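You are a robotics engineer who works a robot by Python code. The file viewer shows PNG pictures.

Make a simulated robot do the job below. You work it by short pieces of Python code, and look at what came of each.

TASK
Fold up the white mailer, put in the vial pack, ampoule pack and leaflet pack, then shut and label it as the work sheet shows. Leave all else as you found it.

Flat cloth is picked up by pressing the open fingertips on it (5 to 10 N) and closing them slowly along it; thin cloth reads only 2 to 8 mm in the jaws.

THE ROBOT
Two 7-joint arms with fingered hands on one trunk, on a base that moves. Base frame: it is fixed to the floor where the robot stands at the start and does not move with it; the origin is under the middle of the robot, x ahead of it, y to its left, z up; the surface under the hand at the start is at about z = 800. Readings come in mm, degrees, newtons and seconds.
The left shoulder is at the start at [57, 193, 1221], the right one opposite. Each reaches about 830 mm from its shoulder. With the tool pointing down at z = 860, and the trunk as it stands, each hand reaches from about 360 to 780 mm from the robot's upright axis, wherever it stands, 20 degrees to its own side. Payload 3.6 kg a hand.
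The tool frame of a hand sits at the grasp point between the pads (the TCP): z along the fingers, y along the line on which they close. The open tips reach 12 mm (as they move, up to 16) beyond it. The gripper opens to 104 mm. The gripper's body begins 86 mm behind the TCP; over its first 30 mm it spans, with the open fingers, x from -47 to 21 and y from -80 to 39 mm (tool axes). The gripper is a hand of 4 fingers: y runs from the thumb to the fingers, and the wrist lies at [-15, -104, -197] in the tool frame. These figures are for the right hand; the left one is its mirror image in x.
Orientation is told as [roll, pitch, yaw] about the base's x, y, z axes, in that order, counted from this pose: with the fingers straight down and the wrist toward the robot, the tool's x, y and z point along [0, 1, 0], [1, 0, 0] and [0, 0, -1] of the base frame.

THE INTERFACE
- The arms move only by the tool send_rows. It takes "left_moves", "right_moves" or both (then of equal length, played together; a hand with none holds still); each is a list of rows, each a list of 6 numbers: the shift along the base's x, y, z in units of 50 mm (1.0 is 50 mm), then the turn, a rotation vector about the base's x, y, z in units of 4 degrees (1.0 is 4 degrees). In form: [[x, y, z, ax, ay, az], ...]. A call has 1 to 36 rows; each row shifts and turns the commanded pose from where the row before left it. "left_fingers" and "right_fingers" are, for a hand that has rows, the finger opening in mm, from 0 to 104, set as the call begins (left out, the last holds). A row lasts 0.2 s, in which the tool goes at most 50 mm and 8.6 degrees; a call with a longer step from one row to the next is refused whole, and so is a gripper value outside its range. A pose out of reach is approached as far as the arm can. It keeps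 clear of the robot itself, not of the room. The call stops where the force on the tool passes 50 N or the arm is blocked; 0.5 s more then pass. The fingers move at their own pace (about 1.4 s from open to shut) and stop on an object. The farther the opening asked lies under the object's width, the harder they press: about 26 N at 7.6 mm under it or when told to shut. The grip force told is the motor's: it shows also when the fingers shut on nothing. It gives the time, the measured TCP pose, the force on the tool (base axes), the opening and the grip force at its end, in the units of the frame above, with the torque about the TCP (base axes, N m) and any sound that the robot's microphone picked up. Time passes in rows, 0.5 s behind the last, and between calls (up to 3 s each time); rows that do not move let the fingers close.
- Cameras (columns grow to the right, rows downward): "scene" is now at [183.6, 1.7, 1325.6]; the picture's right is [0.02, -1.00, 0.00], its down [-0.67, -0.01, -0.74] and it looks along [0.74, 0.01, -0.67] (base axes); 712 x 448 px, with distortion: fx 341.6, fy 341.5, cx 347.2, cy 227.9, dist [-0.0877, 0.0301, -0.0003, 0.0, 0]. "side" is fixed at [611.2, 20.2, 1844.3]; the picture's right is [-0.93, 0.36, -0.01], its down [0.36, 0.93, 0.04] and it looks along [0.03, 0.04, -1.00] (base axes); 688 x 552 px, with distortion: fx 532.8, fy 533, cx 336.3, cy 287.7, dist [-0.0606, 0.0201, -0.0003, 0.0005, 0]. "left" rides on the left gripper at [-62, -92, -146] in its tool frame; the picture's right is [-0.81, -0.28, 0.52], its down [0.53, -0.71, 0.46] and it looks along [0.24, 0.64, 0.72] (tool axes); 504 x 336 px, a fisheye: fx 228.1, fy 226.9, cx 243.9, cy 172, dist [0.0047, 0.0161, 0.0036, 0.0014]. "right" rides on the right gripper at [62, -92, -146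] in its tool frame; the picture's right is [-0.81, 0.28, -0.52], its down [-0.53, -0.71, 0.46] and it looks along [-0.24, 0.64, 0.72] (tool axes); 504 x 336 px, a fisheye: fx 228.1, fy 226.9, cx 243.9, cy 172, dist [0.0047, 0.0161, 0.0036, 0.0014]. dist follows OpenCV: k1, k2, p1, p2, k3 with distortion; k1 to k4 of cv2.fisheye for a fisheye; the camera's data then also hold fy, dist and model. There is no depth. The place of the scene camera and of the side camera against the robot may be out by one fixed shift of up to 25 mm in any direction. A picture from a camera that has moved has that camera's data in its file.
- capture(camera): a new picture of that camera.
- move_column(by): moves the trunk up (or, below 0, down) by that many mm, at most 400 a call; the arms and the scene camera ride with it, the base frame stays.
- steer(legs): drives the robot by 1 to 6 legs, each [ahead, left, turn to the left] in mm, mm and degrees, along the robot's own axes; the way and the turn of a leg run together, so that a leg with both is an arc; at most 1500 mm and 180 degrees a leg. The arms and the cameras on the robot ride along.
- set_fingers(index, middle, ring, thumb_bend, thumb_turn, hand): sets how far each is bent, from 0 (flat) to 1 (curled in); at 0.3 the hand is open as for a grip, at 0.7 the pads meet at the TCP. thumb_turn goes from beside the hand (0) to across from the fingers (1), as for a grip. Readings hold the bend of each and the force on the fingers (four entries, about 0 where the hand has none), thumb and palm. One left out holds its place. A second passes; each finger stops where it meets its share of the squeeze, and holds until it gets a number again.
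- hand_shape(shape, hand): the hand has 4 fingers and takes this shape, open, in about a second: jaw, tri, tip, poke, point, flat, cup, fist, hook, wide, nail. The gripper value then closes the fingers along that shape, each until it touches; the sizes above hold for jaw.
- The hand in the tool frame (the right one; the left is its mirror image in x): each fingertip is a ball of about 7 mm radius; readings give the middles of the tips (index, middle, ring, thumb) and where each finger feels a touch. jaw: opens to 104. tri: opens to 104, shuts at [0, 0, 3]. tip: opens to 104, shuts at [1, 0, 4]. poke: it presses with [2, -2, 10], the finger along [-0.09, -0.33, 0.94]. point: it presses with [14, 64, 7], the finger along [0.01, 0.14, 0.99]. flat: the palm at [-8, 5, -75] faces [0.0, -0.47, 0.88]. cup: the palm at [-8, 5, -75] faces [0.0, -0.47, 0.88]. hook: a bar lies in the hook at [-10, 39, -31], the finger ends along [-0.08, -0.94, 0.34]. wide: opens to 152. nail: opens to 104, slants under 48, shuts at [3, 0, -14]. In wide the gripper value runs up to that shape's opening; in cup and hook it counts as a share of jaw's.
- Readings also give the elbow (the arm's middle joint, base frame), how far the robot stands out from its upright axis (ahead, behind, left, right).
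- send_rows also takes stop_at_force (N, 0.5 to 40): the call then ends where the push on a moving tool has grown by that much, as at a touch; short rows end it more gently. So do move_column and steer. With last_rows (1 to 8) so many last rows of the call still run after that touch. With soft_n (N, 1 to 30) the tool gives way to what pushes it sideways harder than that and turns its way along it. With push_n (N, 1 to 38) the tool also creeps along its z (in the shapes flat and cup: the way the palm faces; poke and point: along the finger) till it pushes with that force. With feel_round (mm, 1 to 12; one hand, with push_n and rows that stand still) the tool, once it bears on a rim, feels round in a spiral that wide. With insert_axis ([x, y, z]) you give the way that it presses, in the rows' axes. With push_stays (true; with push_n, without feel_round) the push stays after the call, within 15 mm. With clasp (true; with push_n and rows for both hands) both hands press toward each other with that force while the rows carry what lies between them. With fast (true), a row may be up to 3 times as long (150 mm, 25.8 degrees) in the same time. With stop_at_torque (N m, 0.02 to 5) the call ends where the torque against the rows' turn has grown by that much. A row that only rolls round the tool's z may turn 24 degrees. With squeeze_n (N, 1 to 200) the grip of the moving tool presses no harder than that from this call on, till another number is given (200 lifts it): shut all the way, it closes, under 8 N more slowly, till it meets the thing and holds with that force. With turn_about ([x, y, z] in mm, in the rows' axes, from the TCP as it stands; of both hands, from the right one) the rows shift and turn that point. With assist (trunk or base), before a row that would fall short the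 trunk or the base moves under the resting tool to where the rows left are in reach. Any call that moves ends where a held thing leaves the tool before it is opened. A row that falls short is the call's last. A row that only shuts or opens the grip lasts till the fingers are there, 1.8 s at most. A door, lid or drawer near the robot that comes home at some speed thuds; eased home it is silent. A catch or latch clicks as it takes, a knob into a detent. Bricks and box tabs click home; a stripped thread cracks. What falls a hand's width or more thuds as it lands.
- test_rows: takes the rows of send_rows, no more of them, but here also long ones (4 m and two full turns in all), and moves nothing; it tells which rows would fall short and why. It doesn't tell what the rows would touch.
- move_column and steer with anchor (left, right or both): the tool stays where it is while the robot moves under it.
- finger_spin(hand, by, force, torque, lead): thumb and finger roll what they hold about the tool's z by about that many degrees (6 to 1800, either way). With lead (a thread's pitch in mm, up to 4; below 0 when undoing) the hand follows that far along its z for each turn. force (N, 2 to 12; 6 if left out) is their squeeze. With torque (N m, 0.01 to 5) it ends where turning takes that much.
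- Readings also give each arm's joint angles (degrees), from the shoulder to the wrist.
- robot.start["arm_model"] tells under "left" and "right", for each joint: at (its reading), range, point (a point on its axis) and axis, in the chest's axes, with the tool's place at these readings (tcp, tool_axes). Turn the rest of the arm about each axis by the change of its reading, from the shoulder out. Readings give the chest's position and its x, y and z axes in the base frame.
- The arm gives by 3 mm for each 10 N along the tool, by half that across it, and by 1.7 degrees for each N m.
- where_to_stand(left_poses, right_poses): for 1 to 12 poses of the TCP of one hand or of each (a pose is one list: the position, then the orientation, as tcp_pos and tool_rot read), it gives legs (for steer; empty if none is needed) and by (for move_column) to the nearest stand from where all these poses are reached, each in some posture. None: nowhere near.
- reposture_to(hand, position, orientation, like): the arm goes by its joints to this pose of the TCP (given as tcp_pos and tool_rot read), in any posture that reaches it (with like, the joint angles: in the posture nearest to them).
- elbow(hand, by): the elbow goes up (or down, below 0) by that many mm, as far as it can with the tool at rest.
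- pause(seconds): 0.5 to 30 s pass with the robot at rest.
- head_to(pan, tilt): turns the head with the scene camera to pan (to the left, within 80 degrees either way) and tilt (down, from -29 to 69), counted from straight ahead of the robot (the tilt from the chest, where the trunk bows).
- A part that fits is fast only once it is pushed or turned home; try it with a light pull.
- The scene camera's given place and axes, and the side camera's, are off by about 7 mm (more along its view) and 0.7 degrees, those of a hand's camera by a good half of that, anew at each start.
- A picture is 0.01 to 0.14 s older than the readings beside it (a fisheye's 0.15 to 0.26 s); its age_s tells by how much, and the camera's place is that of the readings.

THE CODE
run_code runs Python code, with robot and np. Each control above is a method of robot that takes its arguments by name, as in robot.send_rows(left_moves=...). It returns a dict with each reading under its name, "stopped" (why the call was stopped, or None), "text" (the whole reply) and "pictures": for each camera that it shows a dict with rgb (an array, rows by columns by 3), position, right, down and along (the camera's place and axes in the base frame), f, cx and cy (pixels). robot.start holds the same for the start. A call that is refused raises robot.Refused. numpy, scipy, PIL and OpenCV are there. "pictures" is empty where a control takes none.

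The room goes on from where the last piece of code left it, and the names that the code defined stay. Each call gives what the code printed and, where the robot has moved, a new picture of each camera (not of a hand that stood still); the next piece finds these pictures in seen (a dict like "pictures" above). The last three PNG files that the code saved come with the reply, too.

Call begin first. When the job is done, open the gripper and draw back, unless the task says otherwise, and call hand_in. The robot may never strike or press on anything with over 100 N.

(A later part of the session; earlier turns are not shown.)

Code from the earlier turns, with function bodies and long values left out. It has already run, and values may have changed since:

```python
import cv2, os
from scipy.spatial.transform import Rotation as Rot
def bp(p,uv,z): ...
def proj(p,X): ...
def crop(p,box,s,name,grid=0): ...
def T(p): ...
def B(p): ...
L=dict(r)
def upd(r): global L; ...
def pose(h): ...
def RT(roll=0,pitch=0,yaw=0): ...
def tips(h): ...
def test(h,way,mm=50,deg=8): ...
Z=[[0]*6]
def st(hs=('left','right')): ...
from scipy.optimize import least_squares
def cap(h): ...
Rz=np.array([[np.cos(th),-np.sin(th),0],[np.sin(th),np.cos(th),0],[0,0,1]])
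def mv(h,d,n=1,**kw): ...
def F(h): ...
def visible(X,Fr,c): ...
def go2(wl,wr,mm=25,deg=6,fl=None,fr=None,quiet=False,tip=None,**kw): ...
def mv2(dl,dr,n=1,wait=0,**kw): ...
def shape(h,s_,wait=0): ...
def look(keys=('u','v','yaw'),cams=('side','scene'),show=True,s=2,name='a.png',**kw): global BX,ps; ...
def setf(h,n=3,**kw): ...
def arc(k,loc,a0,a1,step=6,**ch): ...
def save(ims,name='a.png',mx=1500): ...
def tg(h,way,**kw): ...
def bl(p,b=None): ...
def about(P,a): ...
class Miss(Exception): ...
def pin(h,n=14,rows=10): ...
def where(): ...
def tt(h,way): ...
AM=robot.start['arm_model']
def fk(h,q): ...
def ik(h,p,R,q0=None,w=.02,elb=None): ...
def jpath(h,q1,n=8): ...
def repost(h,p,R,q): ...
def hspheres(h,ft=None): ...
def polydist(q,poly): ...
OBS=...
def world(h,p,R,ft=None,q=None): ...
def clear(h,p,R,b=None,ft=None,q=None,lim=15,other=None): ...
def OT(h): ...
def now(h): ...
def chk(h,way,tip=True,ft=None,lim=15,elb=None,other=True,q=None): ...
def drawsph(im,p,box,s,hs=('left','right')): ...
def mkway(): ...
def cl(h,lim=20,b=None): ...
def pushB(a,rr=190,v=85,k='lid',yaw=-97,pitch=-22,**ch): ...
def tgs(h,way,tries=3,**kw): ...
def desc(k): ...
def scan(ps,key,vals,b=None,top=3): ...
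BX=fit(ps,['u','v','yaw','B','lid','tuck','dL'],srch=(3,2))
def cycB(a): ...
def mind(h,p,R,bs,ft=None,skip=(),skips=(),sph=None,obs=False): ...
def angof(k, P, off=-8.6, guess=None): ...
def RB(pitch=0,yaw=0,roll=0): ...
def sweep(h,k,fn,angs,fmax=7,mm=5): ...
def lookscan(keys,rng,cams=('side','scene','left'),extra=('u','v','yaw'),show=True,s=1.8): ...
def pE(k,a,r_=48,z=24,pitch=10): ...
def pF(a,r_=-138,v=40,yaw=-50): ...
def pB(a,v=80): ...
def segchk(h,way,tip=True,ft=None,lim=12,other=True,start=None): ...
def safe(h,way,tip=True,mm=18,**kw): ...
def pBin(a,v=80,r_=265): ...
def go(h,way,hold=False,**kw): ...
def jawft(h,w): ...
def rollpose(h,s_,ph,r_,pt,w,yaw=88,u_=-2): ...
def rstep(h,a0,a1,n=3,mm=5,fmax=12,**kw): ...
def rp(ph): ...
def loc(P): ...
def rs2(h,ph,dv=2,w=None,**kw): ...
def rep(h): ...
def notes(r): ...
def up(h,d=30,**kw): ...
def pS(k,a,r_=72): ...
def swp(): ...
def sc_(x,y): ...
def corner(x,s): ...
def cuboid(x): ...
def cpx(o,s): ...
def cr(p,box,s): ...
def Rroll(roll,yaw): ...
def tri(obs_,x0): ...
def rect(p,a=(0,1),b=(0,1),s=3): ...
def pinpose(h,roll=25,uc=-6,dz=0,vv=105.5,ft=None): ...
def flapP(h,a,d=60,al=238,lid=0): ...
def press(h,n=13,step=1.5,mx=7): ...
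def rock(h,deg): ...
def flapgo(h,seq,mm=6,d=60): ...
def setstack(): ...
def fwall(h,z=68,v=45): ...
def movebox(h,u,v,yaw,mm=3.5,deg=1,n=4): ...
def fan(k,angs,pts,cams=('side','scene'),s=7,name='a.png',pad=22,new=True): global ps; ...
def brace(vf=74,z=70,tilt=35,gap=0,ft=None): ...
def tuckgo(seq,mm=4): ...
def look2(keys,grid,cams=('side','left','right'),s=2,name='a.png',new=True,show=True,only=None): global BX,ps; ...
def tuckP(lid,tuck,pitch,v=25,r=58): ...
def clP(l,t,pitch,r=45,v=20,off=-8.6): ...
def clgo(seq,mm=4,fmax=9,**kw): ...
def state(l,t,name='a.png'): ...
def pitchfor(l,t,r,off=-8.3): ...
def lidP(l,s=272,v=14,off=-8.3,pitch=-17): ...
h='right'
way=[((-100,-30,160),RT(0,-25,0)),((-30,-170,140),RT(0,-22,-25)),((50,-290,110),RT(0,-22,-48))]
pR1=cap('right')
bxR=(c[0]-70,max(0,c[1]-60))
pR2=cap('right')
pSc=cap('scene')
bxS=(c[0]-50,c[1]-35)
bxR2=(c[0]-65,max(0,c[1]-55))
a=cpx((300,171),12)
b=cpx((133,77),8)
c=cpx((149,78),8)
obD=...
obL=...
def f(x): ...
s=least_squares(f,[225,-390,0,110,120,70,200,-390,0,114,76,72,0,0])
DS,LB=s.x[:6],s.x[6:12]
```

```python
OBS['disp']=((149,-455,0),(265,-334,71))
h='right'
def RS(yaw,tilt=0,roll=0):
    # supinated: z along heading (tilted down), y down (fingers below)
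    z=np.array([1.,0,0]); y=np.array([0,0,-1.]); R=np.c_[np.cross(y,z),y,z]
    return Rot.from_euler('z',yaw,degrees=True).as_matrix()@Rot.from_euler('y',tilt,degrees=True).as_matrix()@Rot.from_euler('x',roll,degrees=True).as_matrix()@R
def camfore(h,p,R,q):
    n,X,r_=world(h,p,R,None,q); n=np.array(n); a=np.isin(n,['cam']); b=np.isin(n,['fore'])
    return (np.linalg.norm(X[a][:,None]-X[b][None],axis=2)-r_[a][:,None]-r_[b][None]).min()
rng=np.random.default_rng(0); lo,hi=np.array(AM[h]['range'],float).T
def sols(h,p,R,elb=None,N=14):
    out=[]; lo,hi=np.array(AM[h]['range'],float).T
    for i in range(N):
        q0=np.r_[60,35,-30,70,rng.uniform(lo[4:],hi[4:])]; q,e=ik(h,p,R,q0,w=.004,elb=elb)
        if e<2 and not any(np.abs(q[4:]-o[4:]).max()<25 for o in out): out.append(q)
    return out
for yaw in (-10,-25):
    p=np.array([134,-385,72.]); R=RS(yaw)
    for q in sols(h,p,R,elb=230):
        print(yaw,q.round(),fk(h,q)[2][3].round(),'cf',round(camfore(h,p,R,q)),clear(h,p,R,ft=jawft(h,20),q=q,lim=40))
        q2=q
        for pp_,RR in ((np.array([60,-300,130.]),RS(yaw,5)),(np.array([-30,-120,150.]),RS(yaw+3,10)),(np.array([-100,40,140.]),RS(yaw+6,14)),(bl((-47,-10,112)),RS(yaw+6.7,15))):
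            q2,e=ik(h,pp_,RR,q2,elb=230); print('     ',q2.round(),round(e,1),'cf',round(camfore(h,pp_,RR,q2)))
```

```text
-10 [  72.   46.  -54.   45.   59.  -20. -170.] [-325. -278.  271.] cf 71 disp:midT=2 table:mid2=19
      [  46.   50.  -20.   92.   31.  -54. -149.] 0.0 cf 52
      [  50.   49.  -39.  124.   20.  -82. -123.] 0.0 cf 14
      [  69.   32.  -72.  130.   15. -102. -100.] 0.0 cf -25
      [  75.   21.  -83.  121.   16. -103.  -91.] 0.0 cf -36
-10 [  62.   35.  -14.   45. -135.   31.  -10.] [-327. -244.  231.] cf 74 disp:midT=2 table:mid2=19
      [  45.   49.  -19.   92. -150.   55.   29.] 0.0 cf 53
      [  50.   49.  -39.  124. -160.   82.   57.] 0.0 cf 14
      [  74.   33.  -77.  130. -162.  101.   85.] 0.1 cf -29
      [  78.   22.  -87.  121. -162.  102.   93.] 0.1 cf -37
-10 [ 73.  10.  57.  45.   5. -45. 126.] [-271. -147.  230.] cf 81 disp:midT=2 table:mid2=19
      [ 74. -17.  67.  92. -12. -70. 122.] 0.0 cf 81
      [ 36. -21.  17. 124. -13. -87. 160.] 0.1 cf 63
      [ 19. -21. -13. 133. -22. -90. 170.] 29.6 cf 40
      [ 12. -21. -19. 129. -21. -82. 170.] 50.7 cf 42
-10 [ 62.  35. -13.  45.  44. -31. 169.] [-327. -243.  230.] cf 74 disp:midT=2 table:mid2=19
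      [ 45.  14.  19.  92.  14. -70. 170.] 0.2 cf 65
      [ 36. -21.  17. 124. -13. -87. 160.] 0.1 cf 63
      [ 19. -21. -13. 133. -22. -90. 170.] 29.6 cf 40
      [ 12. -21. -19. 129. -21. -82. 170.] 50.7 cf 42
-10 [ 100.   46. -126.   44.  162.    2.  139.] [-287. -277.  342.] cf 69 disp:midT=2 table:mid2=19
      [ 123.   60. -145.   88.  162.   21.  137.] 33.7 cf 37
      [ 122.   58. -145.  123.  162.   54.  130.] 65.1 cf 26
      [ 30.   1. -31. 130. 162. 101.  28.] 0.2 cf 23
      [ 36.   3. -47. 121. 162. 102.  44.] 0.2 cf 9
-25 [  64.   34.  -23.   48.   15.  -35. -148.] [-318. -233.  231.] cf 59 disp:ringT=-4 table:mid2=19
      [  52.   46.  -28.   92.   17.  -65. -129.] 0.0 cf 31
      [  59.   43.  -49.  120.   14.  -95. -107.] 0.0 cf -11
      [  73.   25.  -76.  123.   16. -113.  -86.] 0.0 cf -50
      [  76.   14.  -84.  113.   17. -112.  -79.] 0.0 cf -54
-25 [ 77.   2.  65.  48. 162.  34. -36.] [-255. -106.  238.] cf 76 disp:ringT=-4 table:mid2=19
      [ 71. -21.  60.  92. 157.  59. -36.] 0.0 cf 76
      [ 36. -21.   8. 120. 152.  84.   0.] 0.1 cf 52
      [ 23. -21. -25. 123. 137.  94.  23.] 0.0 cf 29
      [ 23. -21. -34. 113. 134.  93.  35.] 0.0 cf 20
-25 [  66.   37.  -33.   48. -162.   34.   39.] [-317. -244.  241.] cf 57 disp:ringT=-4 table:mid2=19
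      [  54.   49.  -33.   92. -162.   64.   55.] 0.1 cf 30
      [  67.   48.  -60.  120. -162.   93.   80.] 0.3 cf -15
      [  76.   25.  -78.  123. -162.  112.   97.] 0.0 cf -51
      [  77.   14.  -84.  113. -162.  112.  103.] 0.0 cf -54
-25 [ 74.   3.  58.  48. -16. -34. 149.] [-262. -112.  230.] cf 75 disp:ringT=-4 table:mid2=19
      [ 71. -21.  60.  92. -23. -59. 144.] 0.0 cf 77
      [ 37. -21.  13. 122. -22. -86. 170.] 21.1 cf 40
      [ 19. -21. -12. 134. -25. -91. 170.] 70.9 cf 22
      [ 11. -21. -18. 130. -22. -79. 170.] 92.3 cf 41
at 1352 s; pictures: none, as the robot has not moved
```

```python
where()
c_now=np.array([-576.6,118.7,0])
def stn(p,R,du,dv,dh,dz):
    Q=Rot.from_euler('z',-dh,degrees=True).as_matrix(); return Q@(p-c_now-[du,dv,dz])+c_now,Q@R
qA=np.array([45.,49,-19,92,-150,55,29]); qB=np.array([46.,50,-20,92,31,-54,-149])
for du,dv,dh,dz in ((0,0,0,0),(-100,0,0,0),(-100,0,0,80),(-140,0,0,80),(-60,60,0,80),(-60,60,-20,0),(-40,120,-30,0),(-100,100,0,40)):
  for yaw in (-3.3,6.7):
    p,R=stn(bl((-47,-10,112)),RS(yaw,15),du,dv,dh,dz)
    o=[]
    for elb in (200,280,360):
        q,e=ik(h,p,R,qB,elb=elb); o.append((int(q[5]),int(camfore(h,p,R,q)),int(e)))
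    Rl_=RB(-25,-60); pl_,Rl_=stn(bl((45,-15,97))-Rl_@np.array([-14,62,0.]),Rl_,du,dv,dh,dz); ql,el=ik('left',pl_,Rl_,np.array([50.,30,-20,80,80,-60,-50]))
    print((du,dv,dh,dz),yaw,o,'left',ql.round(),round(el))
```

```text
robot [-576.5  118.9] 0.1769779131612772 chest [-529.9  122.   423.8] 23.697010504285423
(0, 0, 0, 0) -3.3 [(-105, -28, 0), (-99, -38, 0), (-90, -26, 0)] left [ 42.  22. -22. 100.  60. -53. -35.] 0
(0, 0, 0, 0) 6.7 [(-97, -11, 0), (-92, -22, 0), (-84, -17, 0)] left [ 42.  22. -22. 100.  60. -53. -35.] 0
(-100, 0, 0, 0) -3.3 [(-93, -3, 0), (-87, -13, 0), (-77, -9, 0)] left [ 60.  17. -26.  72.  69. -51. -48.] 0
(-100, 0, 0, 0) 6.7 [(-87, 10, 0), (-80, 0, 0), (-71, 1, 0)] left [ 60.  17. -26.  72.  69. -51. -48.] 0
(-100, 0, 0, 80) -3.3 [(-80, 0, 0), (-75, -4, 0), (-65, 5, 0)] left [ 58.  12. -24.  56.  77. -45. -67.] 0
(-100, 0, 0, 80) 6.7 [(-74, 13, 0), (-68, 7, 0), (-59, 12, 0)] left [ 58.  12. -24.  56.  77. -45. -67.] 0
(-140, 0, 0, 80) -3.3 [(-76, 9, 0), (-69, 4, 0), (-59, 11, 0)] left [ 70.   6. -20.  33.  82. -47. -81.] 0
(-140, 0, 0, 80) 6.7 [(-70, 22, 0), (-63, 15, 0), (-53, 19, 0)] left [ 70.   6. -20.  33.  82. -47. -81.] 0
(-60, 60, 0, 80) -3.3 [(-82, -2, 0), (-77, -7, 0), (-69, 1, 0)] left [ 51.  10. -29.  69.  65. -41. -52.] 0
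(-60, 60, 0, 80) 6.7 [(-74, 13, 0), (-69, 5, 0), (-62, 9, 0)] left [ 51.  10. -29.  69.  65. -41. -52.] 0
(-60, 60, -20, 0) -3.3 [(-88, 7, 0), (-81, -2, 0), (-72, -1, 0)] left [ 34.  28.  -6. 100.  56. -50. -29.] 0
(-60, 60, -20, 0) 6.7 [(-82, 21, 0), (-74, 11, 0), (-65, 11, 0)] left [ 34.  28.  -6. 100.  56. -50. -29.] 0
(-40, 120, -30, 0) -3.3 [(-84, 17, 0), (-76, 7, 0), (-67, 7, 0)] left [ 25.  21.   5. 110.  45. -53. -24.] 0
(-40, 120, -30, 0) 6.7 [(-78, 31, 0), (-69, 22, 0), (-59, 21, 0)] left [ 25.  21.   5. 110.  45. -53. -24.] 0
(-100, 100, 0, 40) -3.3 [(-82, 8, 0), (-75, 0, 0), (-67, 3, 0)] left [ 61.   4. -30.  61.  62. -42. -48.] 0
(-100, 100, 0, 40) 6.7 [(-75, 23, 0), (-67, 15, 0), (-59, 15, 0)] left [ 61.   4. -30.  61.  62. -42. -48.] 0
at 1352 s; pictures: none, as the robot has not moved
```

```python
qq=np.array([68,34,-19,60,98,-82,-74.]); a_,Q_,_,_=fk('right',qq); print('cf of the earlier flap pose',camfore('right',a_,Q_,qq))
for bu,bv,by in ((-40,120,25),(-30,120,35),(-20,130,45),(0,120,30),(-20,60,35),(20,120,35)):
    bb={**BX,'u':bu,'v':bv,'yaw':by}
    for psi in (-10,0):
        p,R=bl((-47,-10,112),bb),RS(by+psi,15); o=[]
        for elb in (200,280,360):
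            q,e=ik(h,p,R,qB,elb=elb); o.append((int(q[5]),int(camfore(h,p,R,q)),int(e)))
        Rl_=RT(0,-25,-50); pl_=bl((45,-15,97),bb)-Rl_@np.array([-14,62,0.]); ql,el=ik('left',pl_,Rl_,np.array([50.,30,-20,80,80,-60,-50]))
        print((bu,bv,by),psi,o,q.round(),'left',ql.round(),round(el))
for psi in (-10,-5,0):
    p,R=np.array([134,-385,72.]),RS(psi)
    for q0 in (np.array([62.,35,-14,45,-135,31,-10]),np.array([72.,46,-54,45,59,-20,-170])):
        q,e=ik(h,p,R,q0); print(psi,q.round(),round(e,1),clear(h,p,R,ft=jawft(h,20),q=q,lim=70))
```

```text
cf of the earlier flap pose -22.618951126203797
(-40, 120, 25) -10 [(-87, 10, 0), (-80, 0, 0), (-72, 0, 0)] [ 102.   32. -109.  123.   28.  -72.  -88.] left [ 43.  22. -21.  97.  59. -52. -34.] 0
(-40, 120, 25) 0 [(-80, 27, 0), (-71, 17, 0), (-63, 14, 0)] [ 102.   38. -108.  124.   28.  -63. -100.] left [ 43.  22. -21.  97.  59. -52. -34.] 0
(-30, 120, 35) -10 [(-78, 30, 0), (-69, 21, 0), (-61, 18, 0)] [ 101.   39. -107.  122.   30.  -61. -103.] left [ 45.  22. -21.  94.  61. -52. -35.] 0
(-30, 120, 35) 0 [(-73, 43, 0), (-62, 38, 0), (-51, 34, 0)] [ 100.   44. -105.  121.   34.  -52. -118.] left [ 45.  22. -21.  94.  61. -52. -35.] 0
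(-20, 130, 45) -10 [(-72, 45, 0), (-61, 40, 0), (-50, 37, 0)] [ 101.   42. -104.  117.   37.  -51. -120.] left [ 46.  24. -21.  92.  64. -52. -38.] 0
(-20, 130, 45) 0 [(-69, 56, 0), (-55, 54, 0), (-42, 51, 0)] [ 100.   45. -102.  114.   46.  -43. -138.] left [ 46.  24. -21.  92.  64. -52. -38.] 0
(0, 120, 30) -10 [(-80, 27, 0), (-71, 17, 0), (-62, 16, 0)] [ 102.   35. -106.  116.   32.  -63. -100.] left [ 51.  20. -23.  86.  63. -51. -38.] 0
(0, 120, 30) 0 [(-74, 40, 0), (-63, 34, 0), (-53, 31, 0)] [ 101.   40. -104.  116.   35.  -54. -114.] left [ 51.  20. -23.  86.  63. -51. -38.] 0
(-20, 60, 35) -10 [(-74, 40, 0), (-64, 33, 0), (-54, 29, 0)] [  98.   50. -103.  122.   32.  -55. -113.] left [ 48.  14. -24.  91.  52. -51. -31.] 0
(-20, 60, 35) 0 [(-70, 51, 0), (-57, 49, 0), (-46, 45, 0)] [  97.   54. -100.  120.   40.  -46. -130.] left [ 48.  14. -24.  91.  52. -51. -31.] 0
(20, 120, 35) -10 [(-75, 37, 0), (-65, 30, 0), (-55, 28, 0)] [ 101.   37. -104.  111.   36.  -55. -111.] left [ 54.  20. -24.  81.  65. -50. -41.] 0
(20, 120, 35) 0 [(-71, 49, 0), (-58, 45, 0), (-47, 43, 0)] [ 101.   41. -102.  110.   42.  -47. -126.] left [ 54.  20. -24.  81.  65. -50. -41.] 0
-10 [  62.   35.  -14.   45. -135.   31.  -10.] 0.0 disp:midT=2 table:mid2=19 wallR:cam=60
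-10 [  72.   46.  -55.   45.   60.  -20. -170.] 0.0 disp:midT=2 table:mid2=19 wallR:cam=60
-5 [  63.   36.  -13.   41. -124.   32.  -26.] 0.0 disp:midT=3 table:mid2=19 wallR:cam=46
-5 [  90.   50. -100.   45.   89.   -6. -170.] 6.3 disp:midT=3 table:mid2=19 wallR:cam=46
0 [  66.   35.   -8.   36. -116.   36.  -42.] 0.0 disp:midT=4 table:mid2=19 wallR:cam=32
0 [  92.   51. -105.   47.   90.   -3. -170.] 17.4 disp:midT=4 table:mid2=19 wallR:cam=32
at 1352 s; pictures: none, as the robot has not moved
```

```python
shape(h,'tri'); upd(robot.send_rows(right_moves=Z*4,right_fingers=24))
go(h,[((-30,-200,230),RT(0,-25,15))],mm=20)
pS_=np.array([40,-250,200.]); RS_=RS(-5,5)
qS,e=ik(h,pS_,RS_,np.array([55.,40,-15,80,-135,45,0])); print(qS.round(),e)
q0=np.array(L['right_joint angles'],float)
for s_ in np.linspace(0,1,11):
    q=q0+(qS-q0)*s_; a_,Q_,J,_=fk(h,q); print(round(s_,1),a_.round(),J[3].round(),round(camfore(h,a_,Q_,q)),clear(h,a_,Q_,q=q,lim=70))
```

```text
right p [ -31.3 -197.8  229.9] rpy [  0.3 -25.1  14.9] F [ 0.6  0.7 -0.4] w 23.0 ff [0.1, 0.1, 0.1, 0.0, 0.0, 0.0] j [90, 85, -75, 116, 51, -26, 39] elb [-459. -381.  403.] out [567.0, 566.0]
[  44.   45.   -9.  107. -148.   71.   24.] 0.009931354406252677
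0.0 [ -30. -197.  229.] [-458. -379.  401.] 68 wallR:elbow=62
0.1 [   7. -167.  277.] [-440. -375.  391.] 67 wallR:elbow=66
0.2 [  22. -128.  319.] [-424. -369.  377.] 66 
0.3 [ 21. -87. 346.] [-411. -362.  361.] 65 
0.4 [ 12. -55. 353.] [-400. -355.  343.] 63 
0.5 [  5. -36. 342.] [-393. -346.  323.] 62 
0.6 [  8. -35. 317.] [-389. -336.  302.] 61 
0.7 [ 20. -55. 285.] [-388. -325.  281.] 59 
0.8 [  37. -100.  252.] [-391. -314.  259.] 56 
0.9 [  48. -166.  223.] [-397. -302.  238.] 52 
1.0 [  40. -250.  200.] [-406. -289.  217.] 47
at 1358 s; pictures: scene, right, side
```

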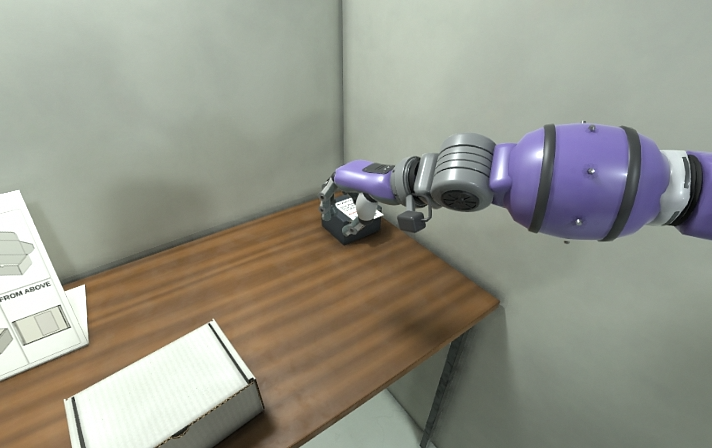

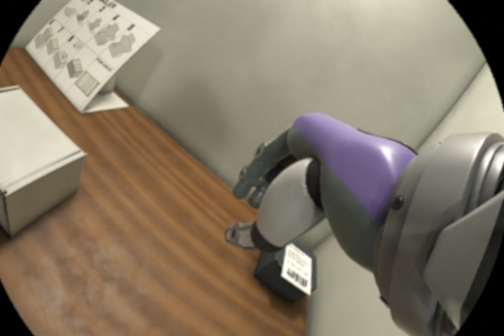

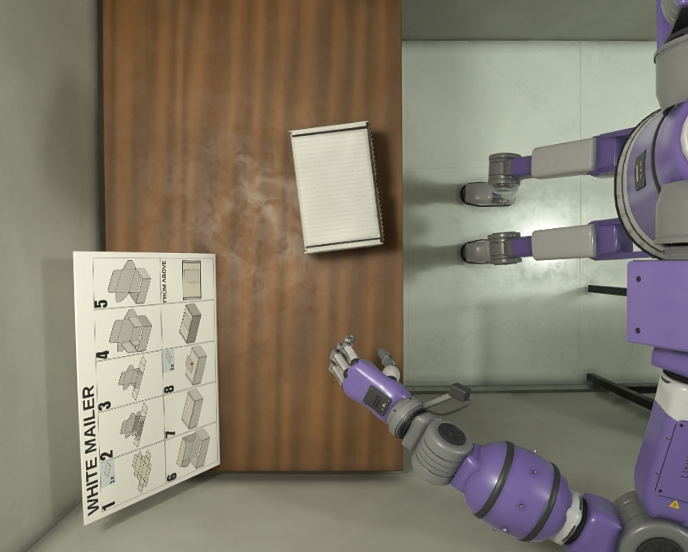

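```python
qm=q0+(qS-q0)*.6; a_,Q_,_,_=fk(h,qm)
repost(h,a_,Q_,qm)
repost(h,pS_,RS_,qS)
print(L['right_fingertips'])
Rk=RS(-5)
way=[((70,-340,110),Rk),((90,-385,74),Rk),((134,-389,73),Rk)]
chk(h,way,tip=False,lim=50); test(h,way)
```

```text
right p [  7.2 -34.8 317.3] rpy [-93.4  22.9 110.7] F [ 0.7  0.5 -0.2] w 23.0 ff [0.1, 0.0, 0.0, 0.0, 0.1, 0.0] j [67, 64, -42, 110, -64, 29, 27] elb [-387. -341.  320.] out [567.0, 540.0]
right p [  39.3 -250.7  199.4] rpy [ -2.1  85.1 172.9] F [ 0.4  1.1 -0.2] w 23.0 ff [0.0, 0.0, 0.0, 0.0, 0.0, 0.1] j [45, 48, -12, 106, -147, 69, 26] elb [-409. -302.  228.] out [566.0, 496.0]
[[7.1, 18.7, 4.6], [-8.8, 19.2, 3.4], [-25.5, -6.8, -55.3], [0.0, -19.3, 3.3]]
[  70 -340  110]   
[  90 -385   74]   table:mid2=18 wallR:cam=46 disp:midT=48
[ 134 -389   73]   disp:midT=4 table:mid2=17 wallR:cam=42
every row is in reach
right fingertips at the last pose, as now bent (base frame): [[562.0, -671.0, 855.0], [569.0, -655.0, 855.0], [524.0, -615.0, 881.0], [565.0, -663.0, 894.0]]
at 1363 s; pictures: scene, right, side
```

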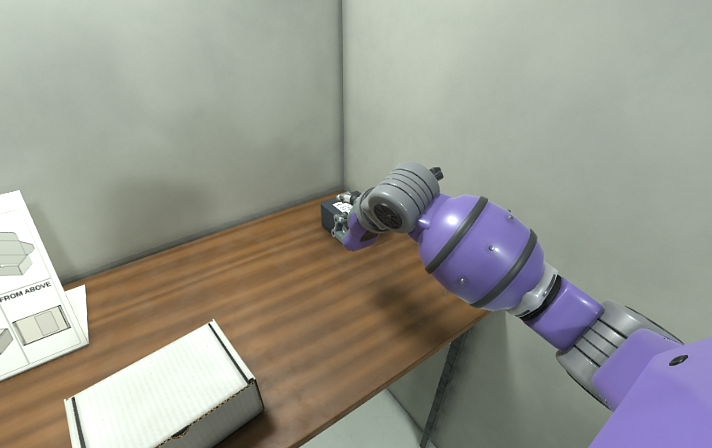

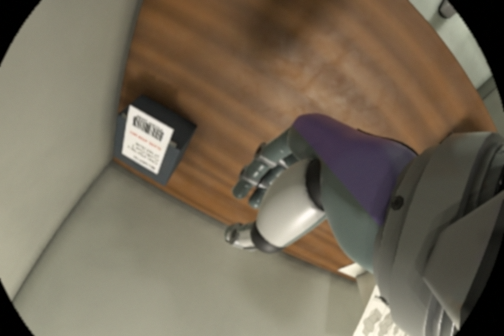

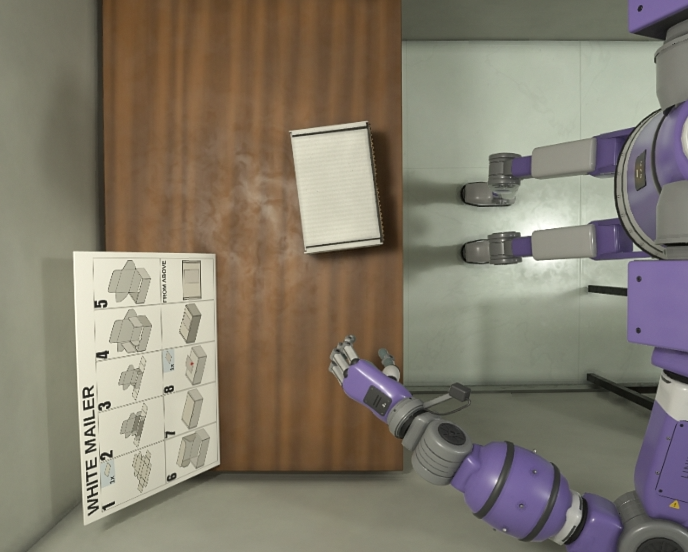

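```python
safe(h,[((70,-340,110),Rk)],tip=False,mm=14,deg=4)
pRa=cap('right')
go(h,[((92,-391,74),Rk)],mm=6,stop_at_force=5)
pRb=cap('right'); pSc=cap('scene')
def labpts(x=None,n=14):
    x=LB if x is None else x; sq=[(1,1,1),(1,-1,1),(-1,-1,1),(-1,1,1),(1,1,1)]
    return np.vstack([np.linspace(corner(x,sq[i]),corner(x,sq[i+1]),n) for i in range(4)])
def dots(p,X,box,s):
    im=cr(p,box,s).copy()
    for g in proj(p,B(X)): cv2.circle(im,tuple(np.round((g-box[:2]+.5)*s).astype(int).tolist()),2,(0,255,0),-1)
    return im
def autobox(p,X,pad=25):
    a=proj(p,B(X)); H,Wd=p['rgb'].shape[:2]
    return (int(max(0,a[:,0].min()-pad)),int(max(0,a[:,1].min()-pad)),int(min(Wd,a[:,0].max()+pad)),int(min(H,a[:,1].max()+pad)))
X=np.vstack([labpts(),cuboid(DS)[::3]])
bxa,bxb=autobox(pRa,X),autobox(pRb,X); print(bxa,bxb)
save([dots(pRa,X,bxa,5),dots(pRb,X,bxb,5)],'a.png',mx=1900)
```

```text
right p [  70.2 -339.8  111.3] rpy [  79.    89.6 -105.8] F [-0.5  0.2 -0.3] w 23.0 ff [0.0, 0.0, 0.0, 0.1, 0.1, 0.0] j [42, 47, -13, 80, -140, 41, 10] elb [-412. -294.  217.] out [567.0, 527.0]
right p [  92.6 -389.    72.4] rpy [-130.2   89.8   44.5] F [ 0.7  0.3 -0.7] w 23.0 ff [0.0, 0.0, 0.0, 0.1, 0.0, 0.0] j [52, 44, -18, 58, -124, 31, -11] elb [-378. -280.  228.] out [567.0, 576.0]
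(110, 104, 266, 260) (129, 132, 299, 291)
at 1369 s; pictures: scene, right, side, a.png
```

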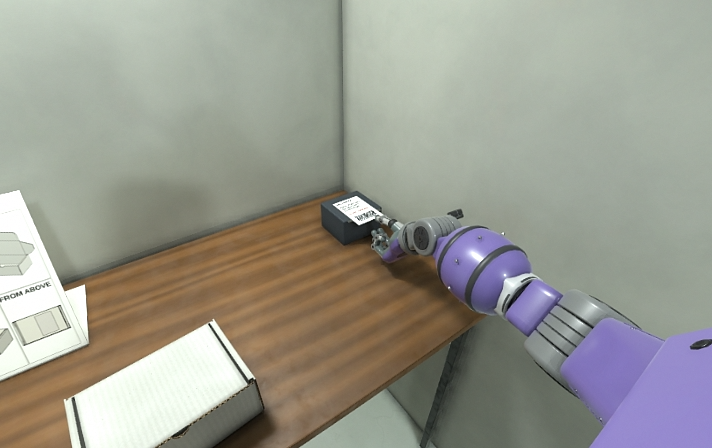

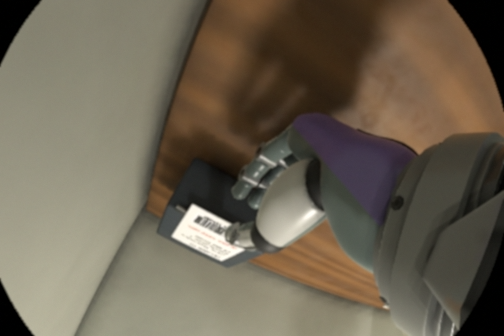

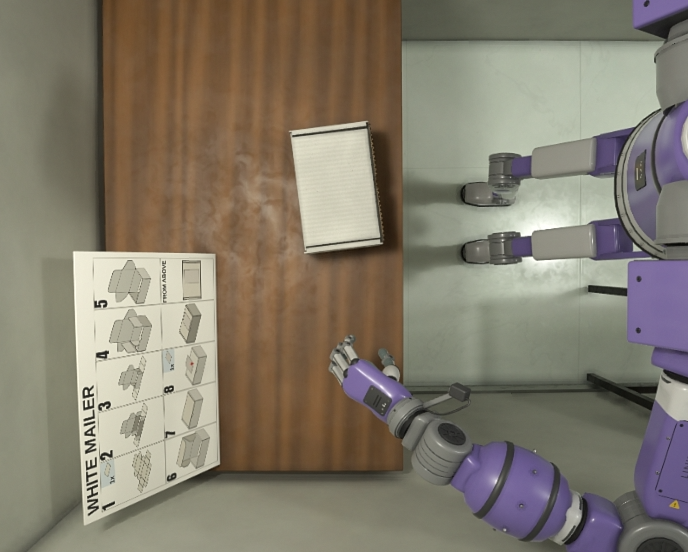

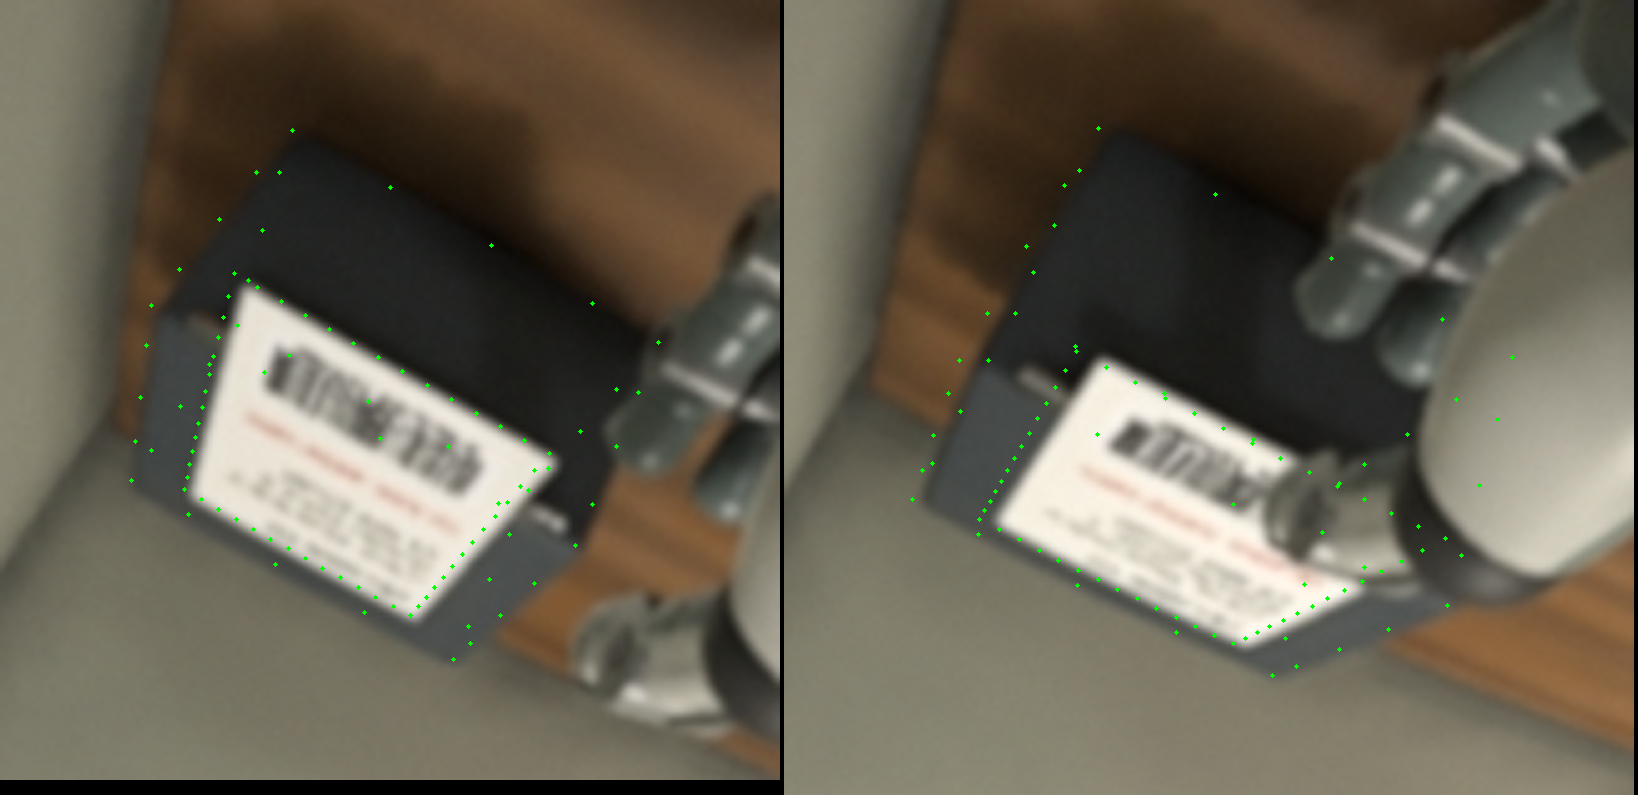

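```python
a=cpx(bxa[:2],5); b=cpx(bxb[:2],5)
ob2=[(pRa,(-1,-1,1),a(241,284)),(pRa,(-1,1,1),a(561,461)),(pRa,(1,1,1),a(416,622)),(pRa,(1,-1,1),a(188,496)),(pRb,(-1,-1,1),b(317,354)),(pRb,(1,-1,1),b(209,520)),(pRb,(1,1,1),b(463,648))]
for nm,ob in (('new',ob2),('all',ob2+[o for o in obL if o[0] is pR1 or o[0] is pR2])):
    s=least_squares(lambda x:np.concatenate([proj(p,B(corner(x,s_)[None]))[0]-uv for p,s_,uv in ob]),LB); print(nm,s.x.round(1),s.fun.std().round(2),corner(s.x,(-1,0,1)).round(1))
LB=s.x.copy()
print('bar',tri([(pRa,a(190,315)),(pRb,b(236,368))],[150,-440,69]),T(bp(pRa,a(568,520),870)))
print(tips(h))
```

```text
new [ 180.3 -391.9   -0.2  118.5   78.6   74. ] 0.79 [ 121.  -391.7   74. ]
all [ 179.6 -392.1   -0.2  118.4   78.2   74.5] 0.77 [ 120.4 -391.9   74.5]
bar (array([ 151.7, -443. ,   69.5]), np.float64(1.1164505031507588)) [[ 149.6 -340.5   70. ]]
[[  96.5 -396.5   53.7]
 [  96.8 -380.5   53.2]
 [  39.8 -358.5   79.1]
 [  95.8 -389.4   91.7]]
at 1369 s; pictures: none, as the robot has not moved
```

```python
p,R=pose(h); tp=tips(h); mid=(tp[[0,1]].mean(0)+tp[3])/2
d=np.array([136.5,-391.5,73.7])-mid; print(d)
r=mv(h,(0,d[1],d[2]),1); r=mv(h,(d[0],0,0),10,stop_at_force=3); st(h); print(tips(h)[[0,1,3]])
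c1=cap('right')
r=upd(robot.send_rows(right_moves=Z*6,right_fingers=0)); notes(r); st(h); print(tips(h)[[0,1,3]],L['right_touch'])
c2=cap('right')
save([dots(c1,labpts(),(150,150,320,320),5),dots(c2,labpts(),(150,150,320,320),5)],'a.png',mx=1800)
```

```text
[40.3 -2.6  1.1]
right p [ 131.6 -391.7   74.3] rpy [-145.1   89.7   29.7] F [ 0.   0.2 -0.5] w 23.0 ff [0.1, 0.0, 0.1, 0.2, 0.0, 0.1] j [65, 38, -20, 39, -117, 30, -26] elb [-322. -254.  245.] out [567.0, 579.0]
[[ 135.6 -399.2   55.6]
 [ 135.8 -383.2   55.1]
 [ 134.8 -392.1   93.6]]
right p [ 133.6 -391.1   74.9] rpy [-59.7  89.6 115.2] F [0.7 2.4 0.6] w 0.0 ff [12.6, 12.7, 0.1, 0.0, 25.9, 0.0] j [66, 38, -20, 39, -117, 30, -26] elb [-323. -254.  250.] out [567.0, 579.0]
[[ 135.8 -403.    70.9]
 [ 138.4 -381.8   70.2]
 [ 136.6 -393.5   81.1]] [[11.8, -1.1, 2.8], [-4.9, 2.6, 9.9], None, [2.5, -1.3, 2.3]]
at 1374 s; pictures: scene, right, side, a.png
```

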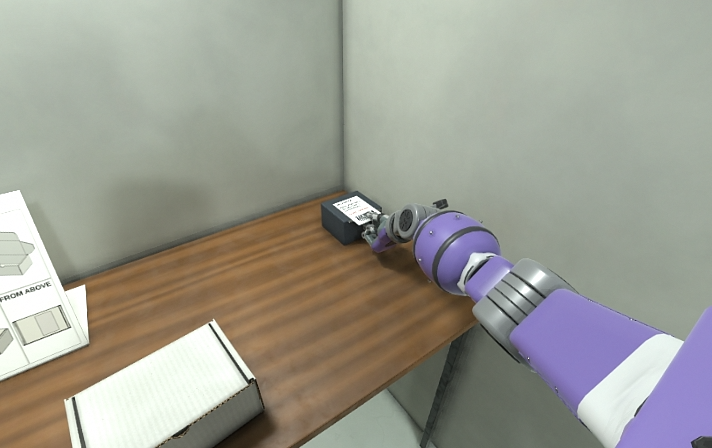

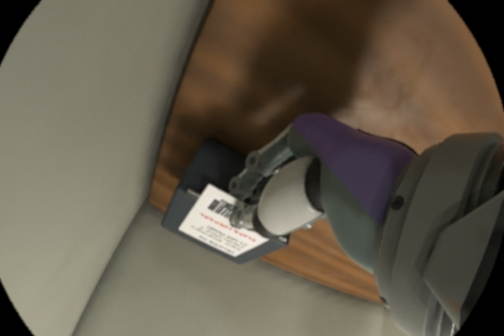

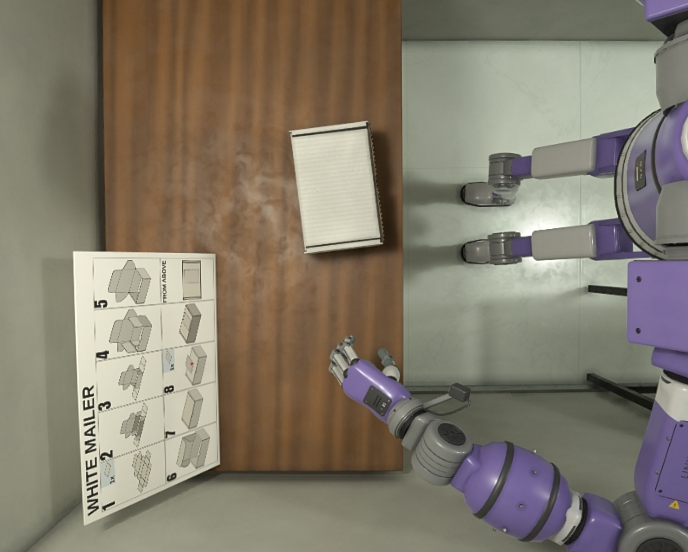

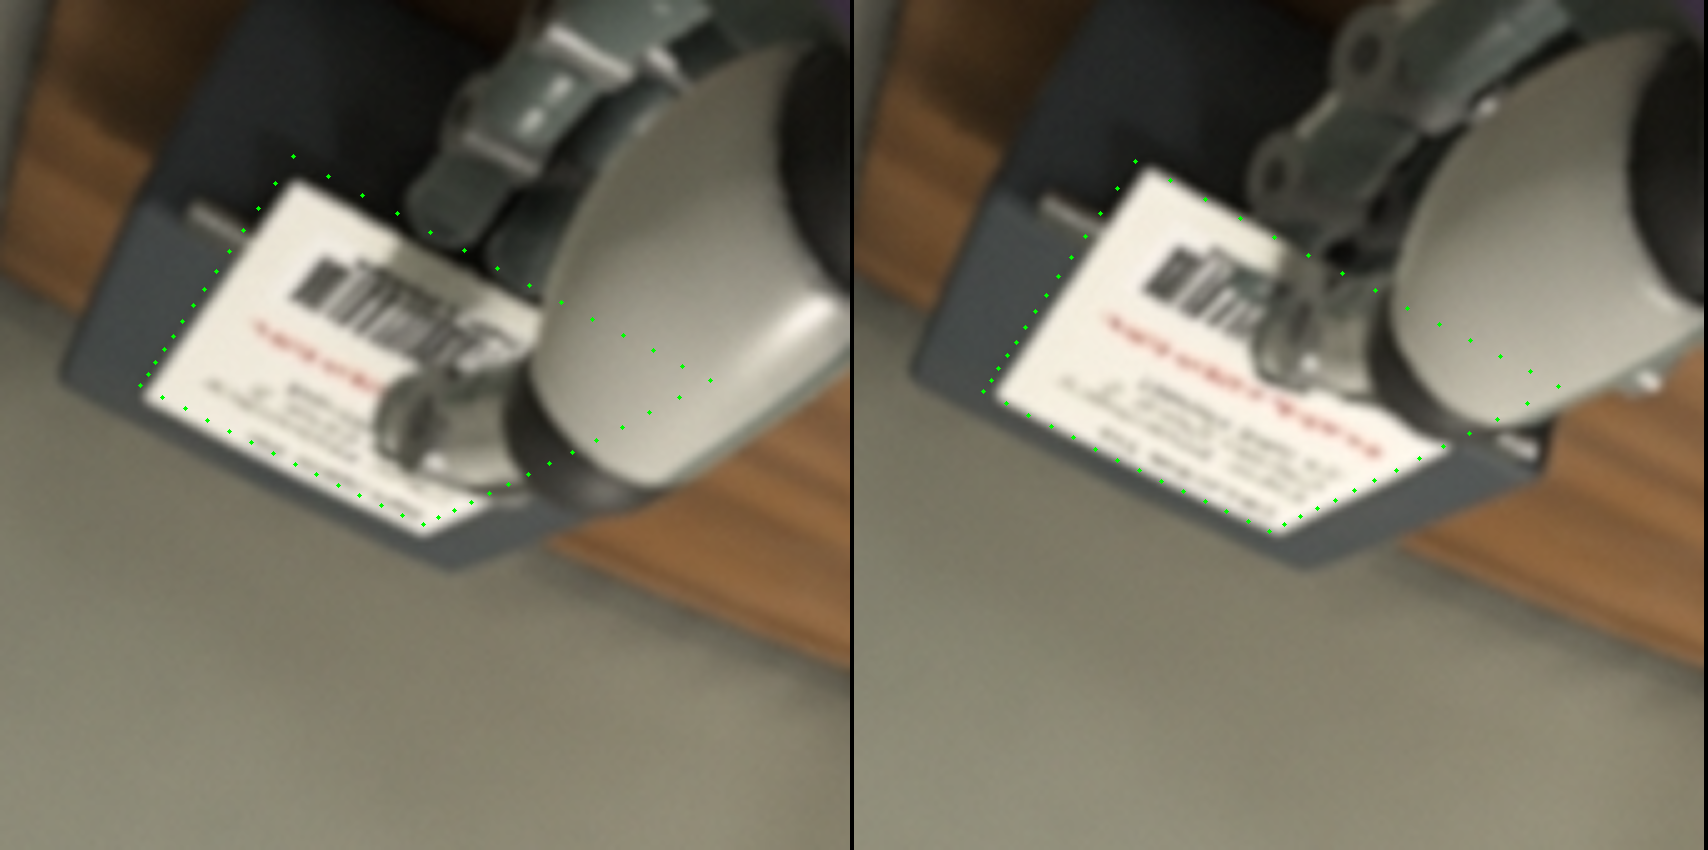

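```python
r=upd(robot.pause(seconds=.7)); print(L['right_fingertips'],L['right_touch'],L['right_finger forces'],Rz.T@L['right_mean force'])
r=mv(h,(-6,0,4),4,stop_at_force=8); st(h); print(L['right_fingertips'],L['right_touch'])
c3=cap('right'); s3=cap('scene')
r=mv(h,(-8,0,8),4,stop_at_force=8); st(h); print(L['right_fingertips'],L['right_touch'])
c4=cap('right'); s4=cap('scene')
save([cr(c3,(150,130,320,300),4),cr(c4,(150,130,320,300),4),cr(s4,(310,175,410,260),8)],'a.png',mx=2100)
```

```text
[[13.2, 2.7, 2.8], [-8.3, 5.8, 3.8], [-24.4, -5.5, -65.7], [1.1, -6.6, 2.9]] [[13.0, -0.2, 2.5], [-4.5, 2.0, 9.9], None, [2.0, -1.2, 2.9]] [15.5, 11.7, 0.0, 0.0, 26.7, 0.0] [1.3 2.4 0.4]
  >> stopped in row 3 (right hand): the force on the tool changed by as much as was asked; the commanded pose now lies on the row's line, as far along as the tool got
right p [ 133.2 -391.3   75.3] rpy [-40.5  89.4 134.4] F [ 3.1 -0.6  0.4] w 0.0 ff [10.4, 13.3, 0.0, 0.1, 22.7, 0.1] j [66, 38, -21, 39, -117, 31, -25] elb [-322. -257.  247.] out [566.0, 580.0]
STOPPED stopped in row 3 (right hand): the force on the tool changed by as much as was asked; the commanded pose now lies on the row's line, as far along as the tool got
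[[4.9, 3.5, 3.0], [-8.6, 6.3, 3.7], [-25.2, -3.5, -65.0], [1.4, -5.6, 3.9]] [[5.1, -0.3, 2.8], [-4.5, 3.1, 10.8], None, [0.9, 0.7, 3.0]]
  >> stopped in row 3 (right hand): the force on the tool changed by as much as was asked; the commanded pose now lies on the row's line, as far along as the tool got
right p [ 130.3 -390.1   75.5] rpy [-38.9  89.5 136. ] F [0.8 4.2 0.3] w 0.0 ff [14.4, 13.6, 0.1, 0.0, 26.0, 0.1] j [65, 39, -21, 41, -118, 30, -24] elb [-327. -258.  248.] out [567.0, 579.0]
STOPPED stopped in row 3 (right hand): the force on the tool changed by as much as was asked; the commanded pose now lies on the row's line, as far along as the tool got
[[13.0, 4.0, 3.5], [-8.9, 5.2, 4.3], [-25.2, -3.5, -65.0], [3.3, -4.9, 3.4]] [[13.3, -0.1, 2.6], [-5.3, 1.8, 10.6], None, [3.2, -0.6, 3.0]]
at 1377 s; pictures: scene, right, side
```

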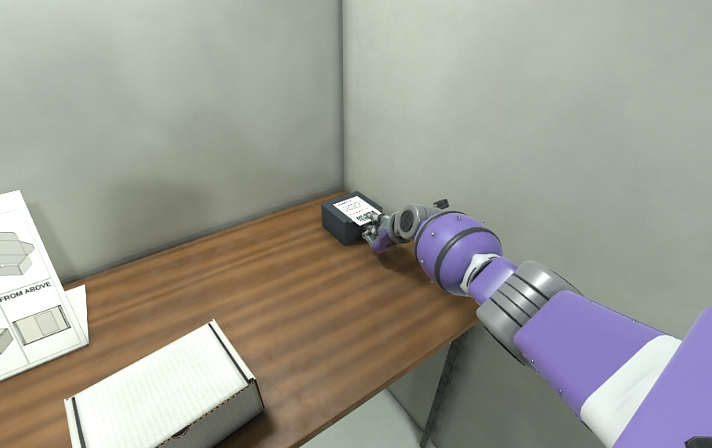

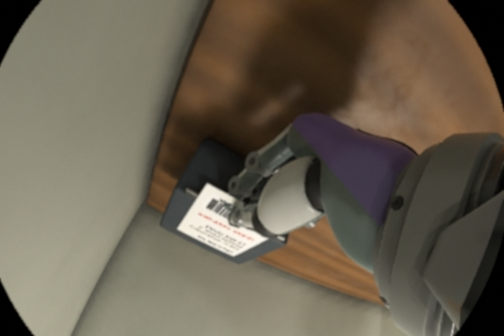

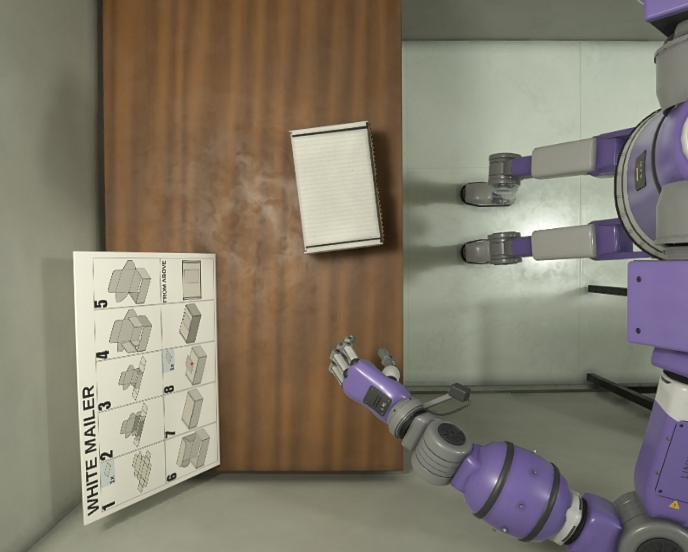

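```python
save([cr(c2,(160,150,300,280),4),cr(c3,(160,150,300,280),4),cr(c4,(160,150,300,280),4)],'a.png',mx=1700)
for i in range(4):
    r=upd(robot.pause(seconds=.5)); print(L['right_fingertips'][0],L['right_fingertips'][3],L['right_touch'][1],L['right_finger forces'],(Rz.T@L['right_mean force']).round(1),F(h),L['right_torque'])
save([cr(s4,(310,175,410,260),8)],'b.png')
```

```text
[11.7, 4.2, 2.7] [2.5, -5.1, 2.4] [-5.0, 2.3, 9.8] [12.4, 14.1, 0.0, 0.0, 25.3, 0.0] [-0.2  2.9 -0.3] [0.5 3.4 0. ] [0.07, 0.1, 0.07]
[11.1, 4.1, 2.7] [0.6, -4.8, 2.5] [-5.0, 2.7, 10.0] [14.3, 15.2, 0.1, 0.0, 26.1, 0.1] [0.9 1.8 0. ] [-1.5  3.   0. ] [0.15, 0.15, -0.04]
[11.1, 4.1, 2.7] [0.6, -4.8, 2.5] [-5.2, 2.0, 10.3] [14.5, 12.6, 0.0, 0.1, 26.0, 0.0] [ 0.1  3.1 -0.2] [ 0.4  2.2 -0.5] [0.09, 0.03, 0.04]
[13.3, 3.1, 3.5] [2.2, -5.4, 2.6] [-5.1, 2.1, 10.5] [17.0, 11.6, 0.0, 0.1, 26.7, 0.0] [-0.1  3.4  0.4] [-0.   3.6 -0.2] [0.09, 0.06, 0.03]
at 1379 s; pictures: scene, right, side, a.png, b.png
```

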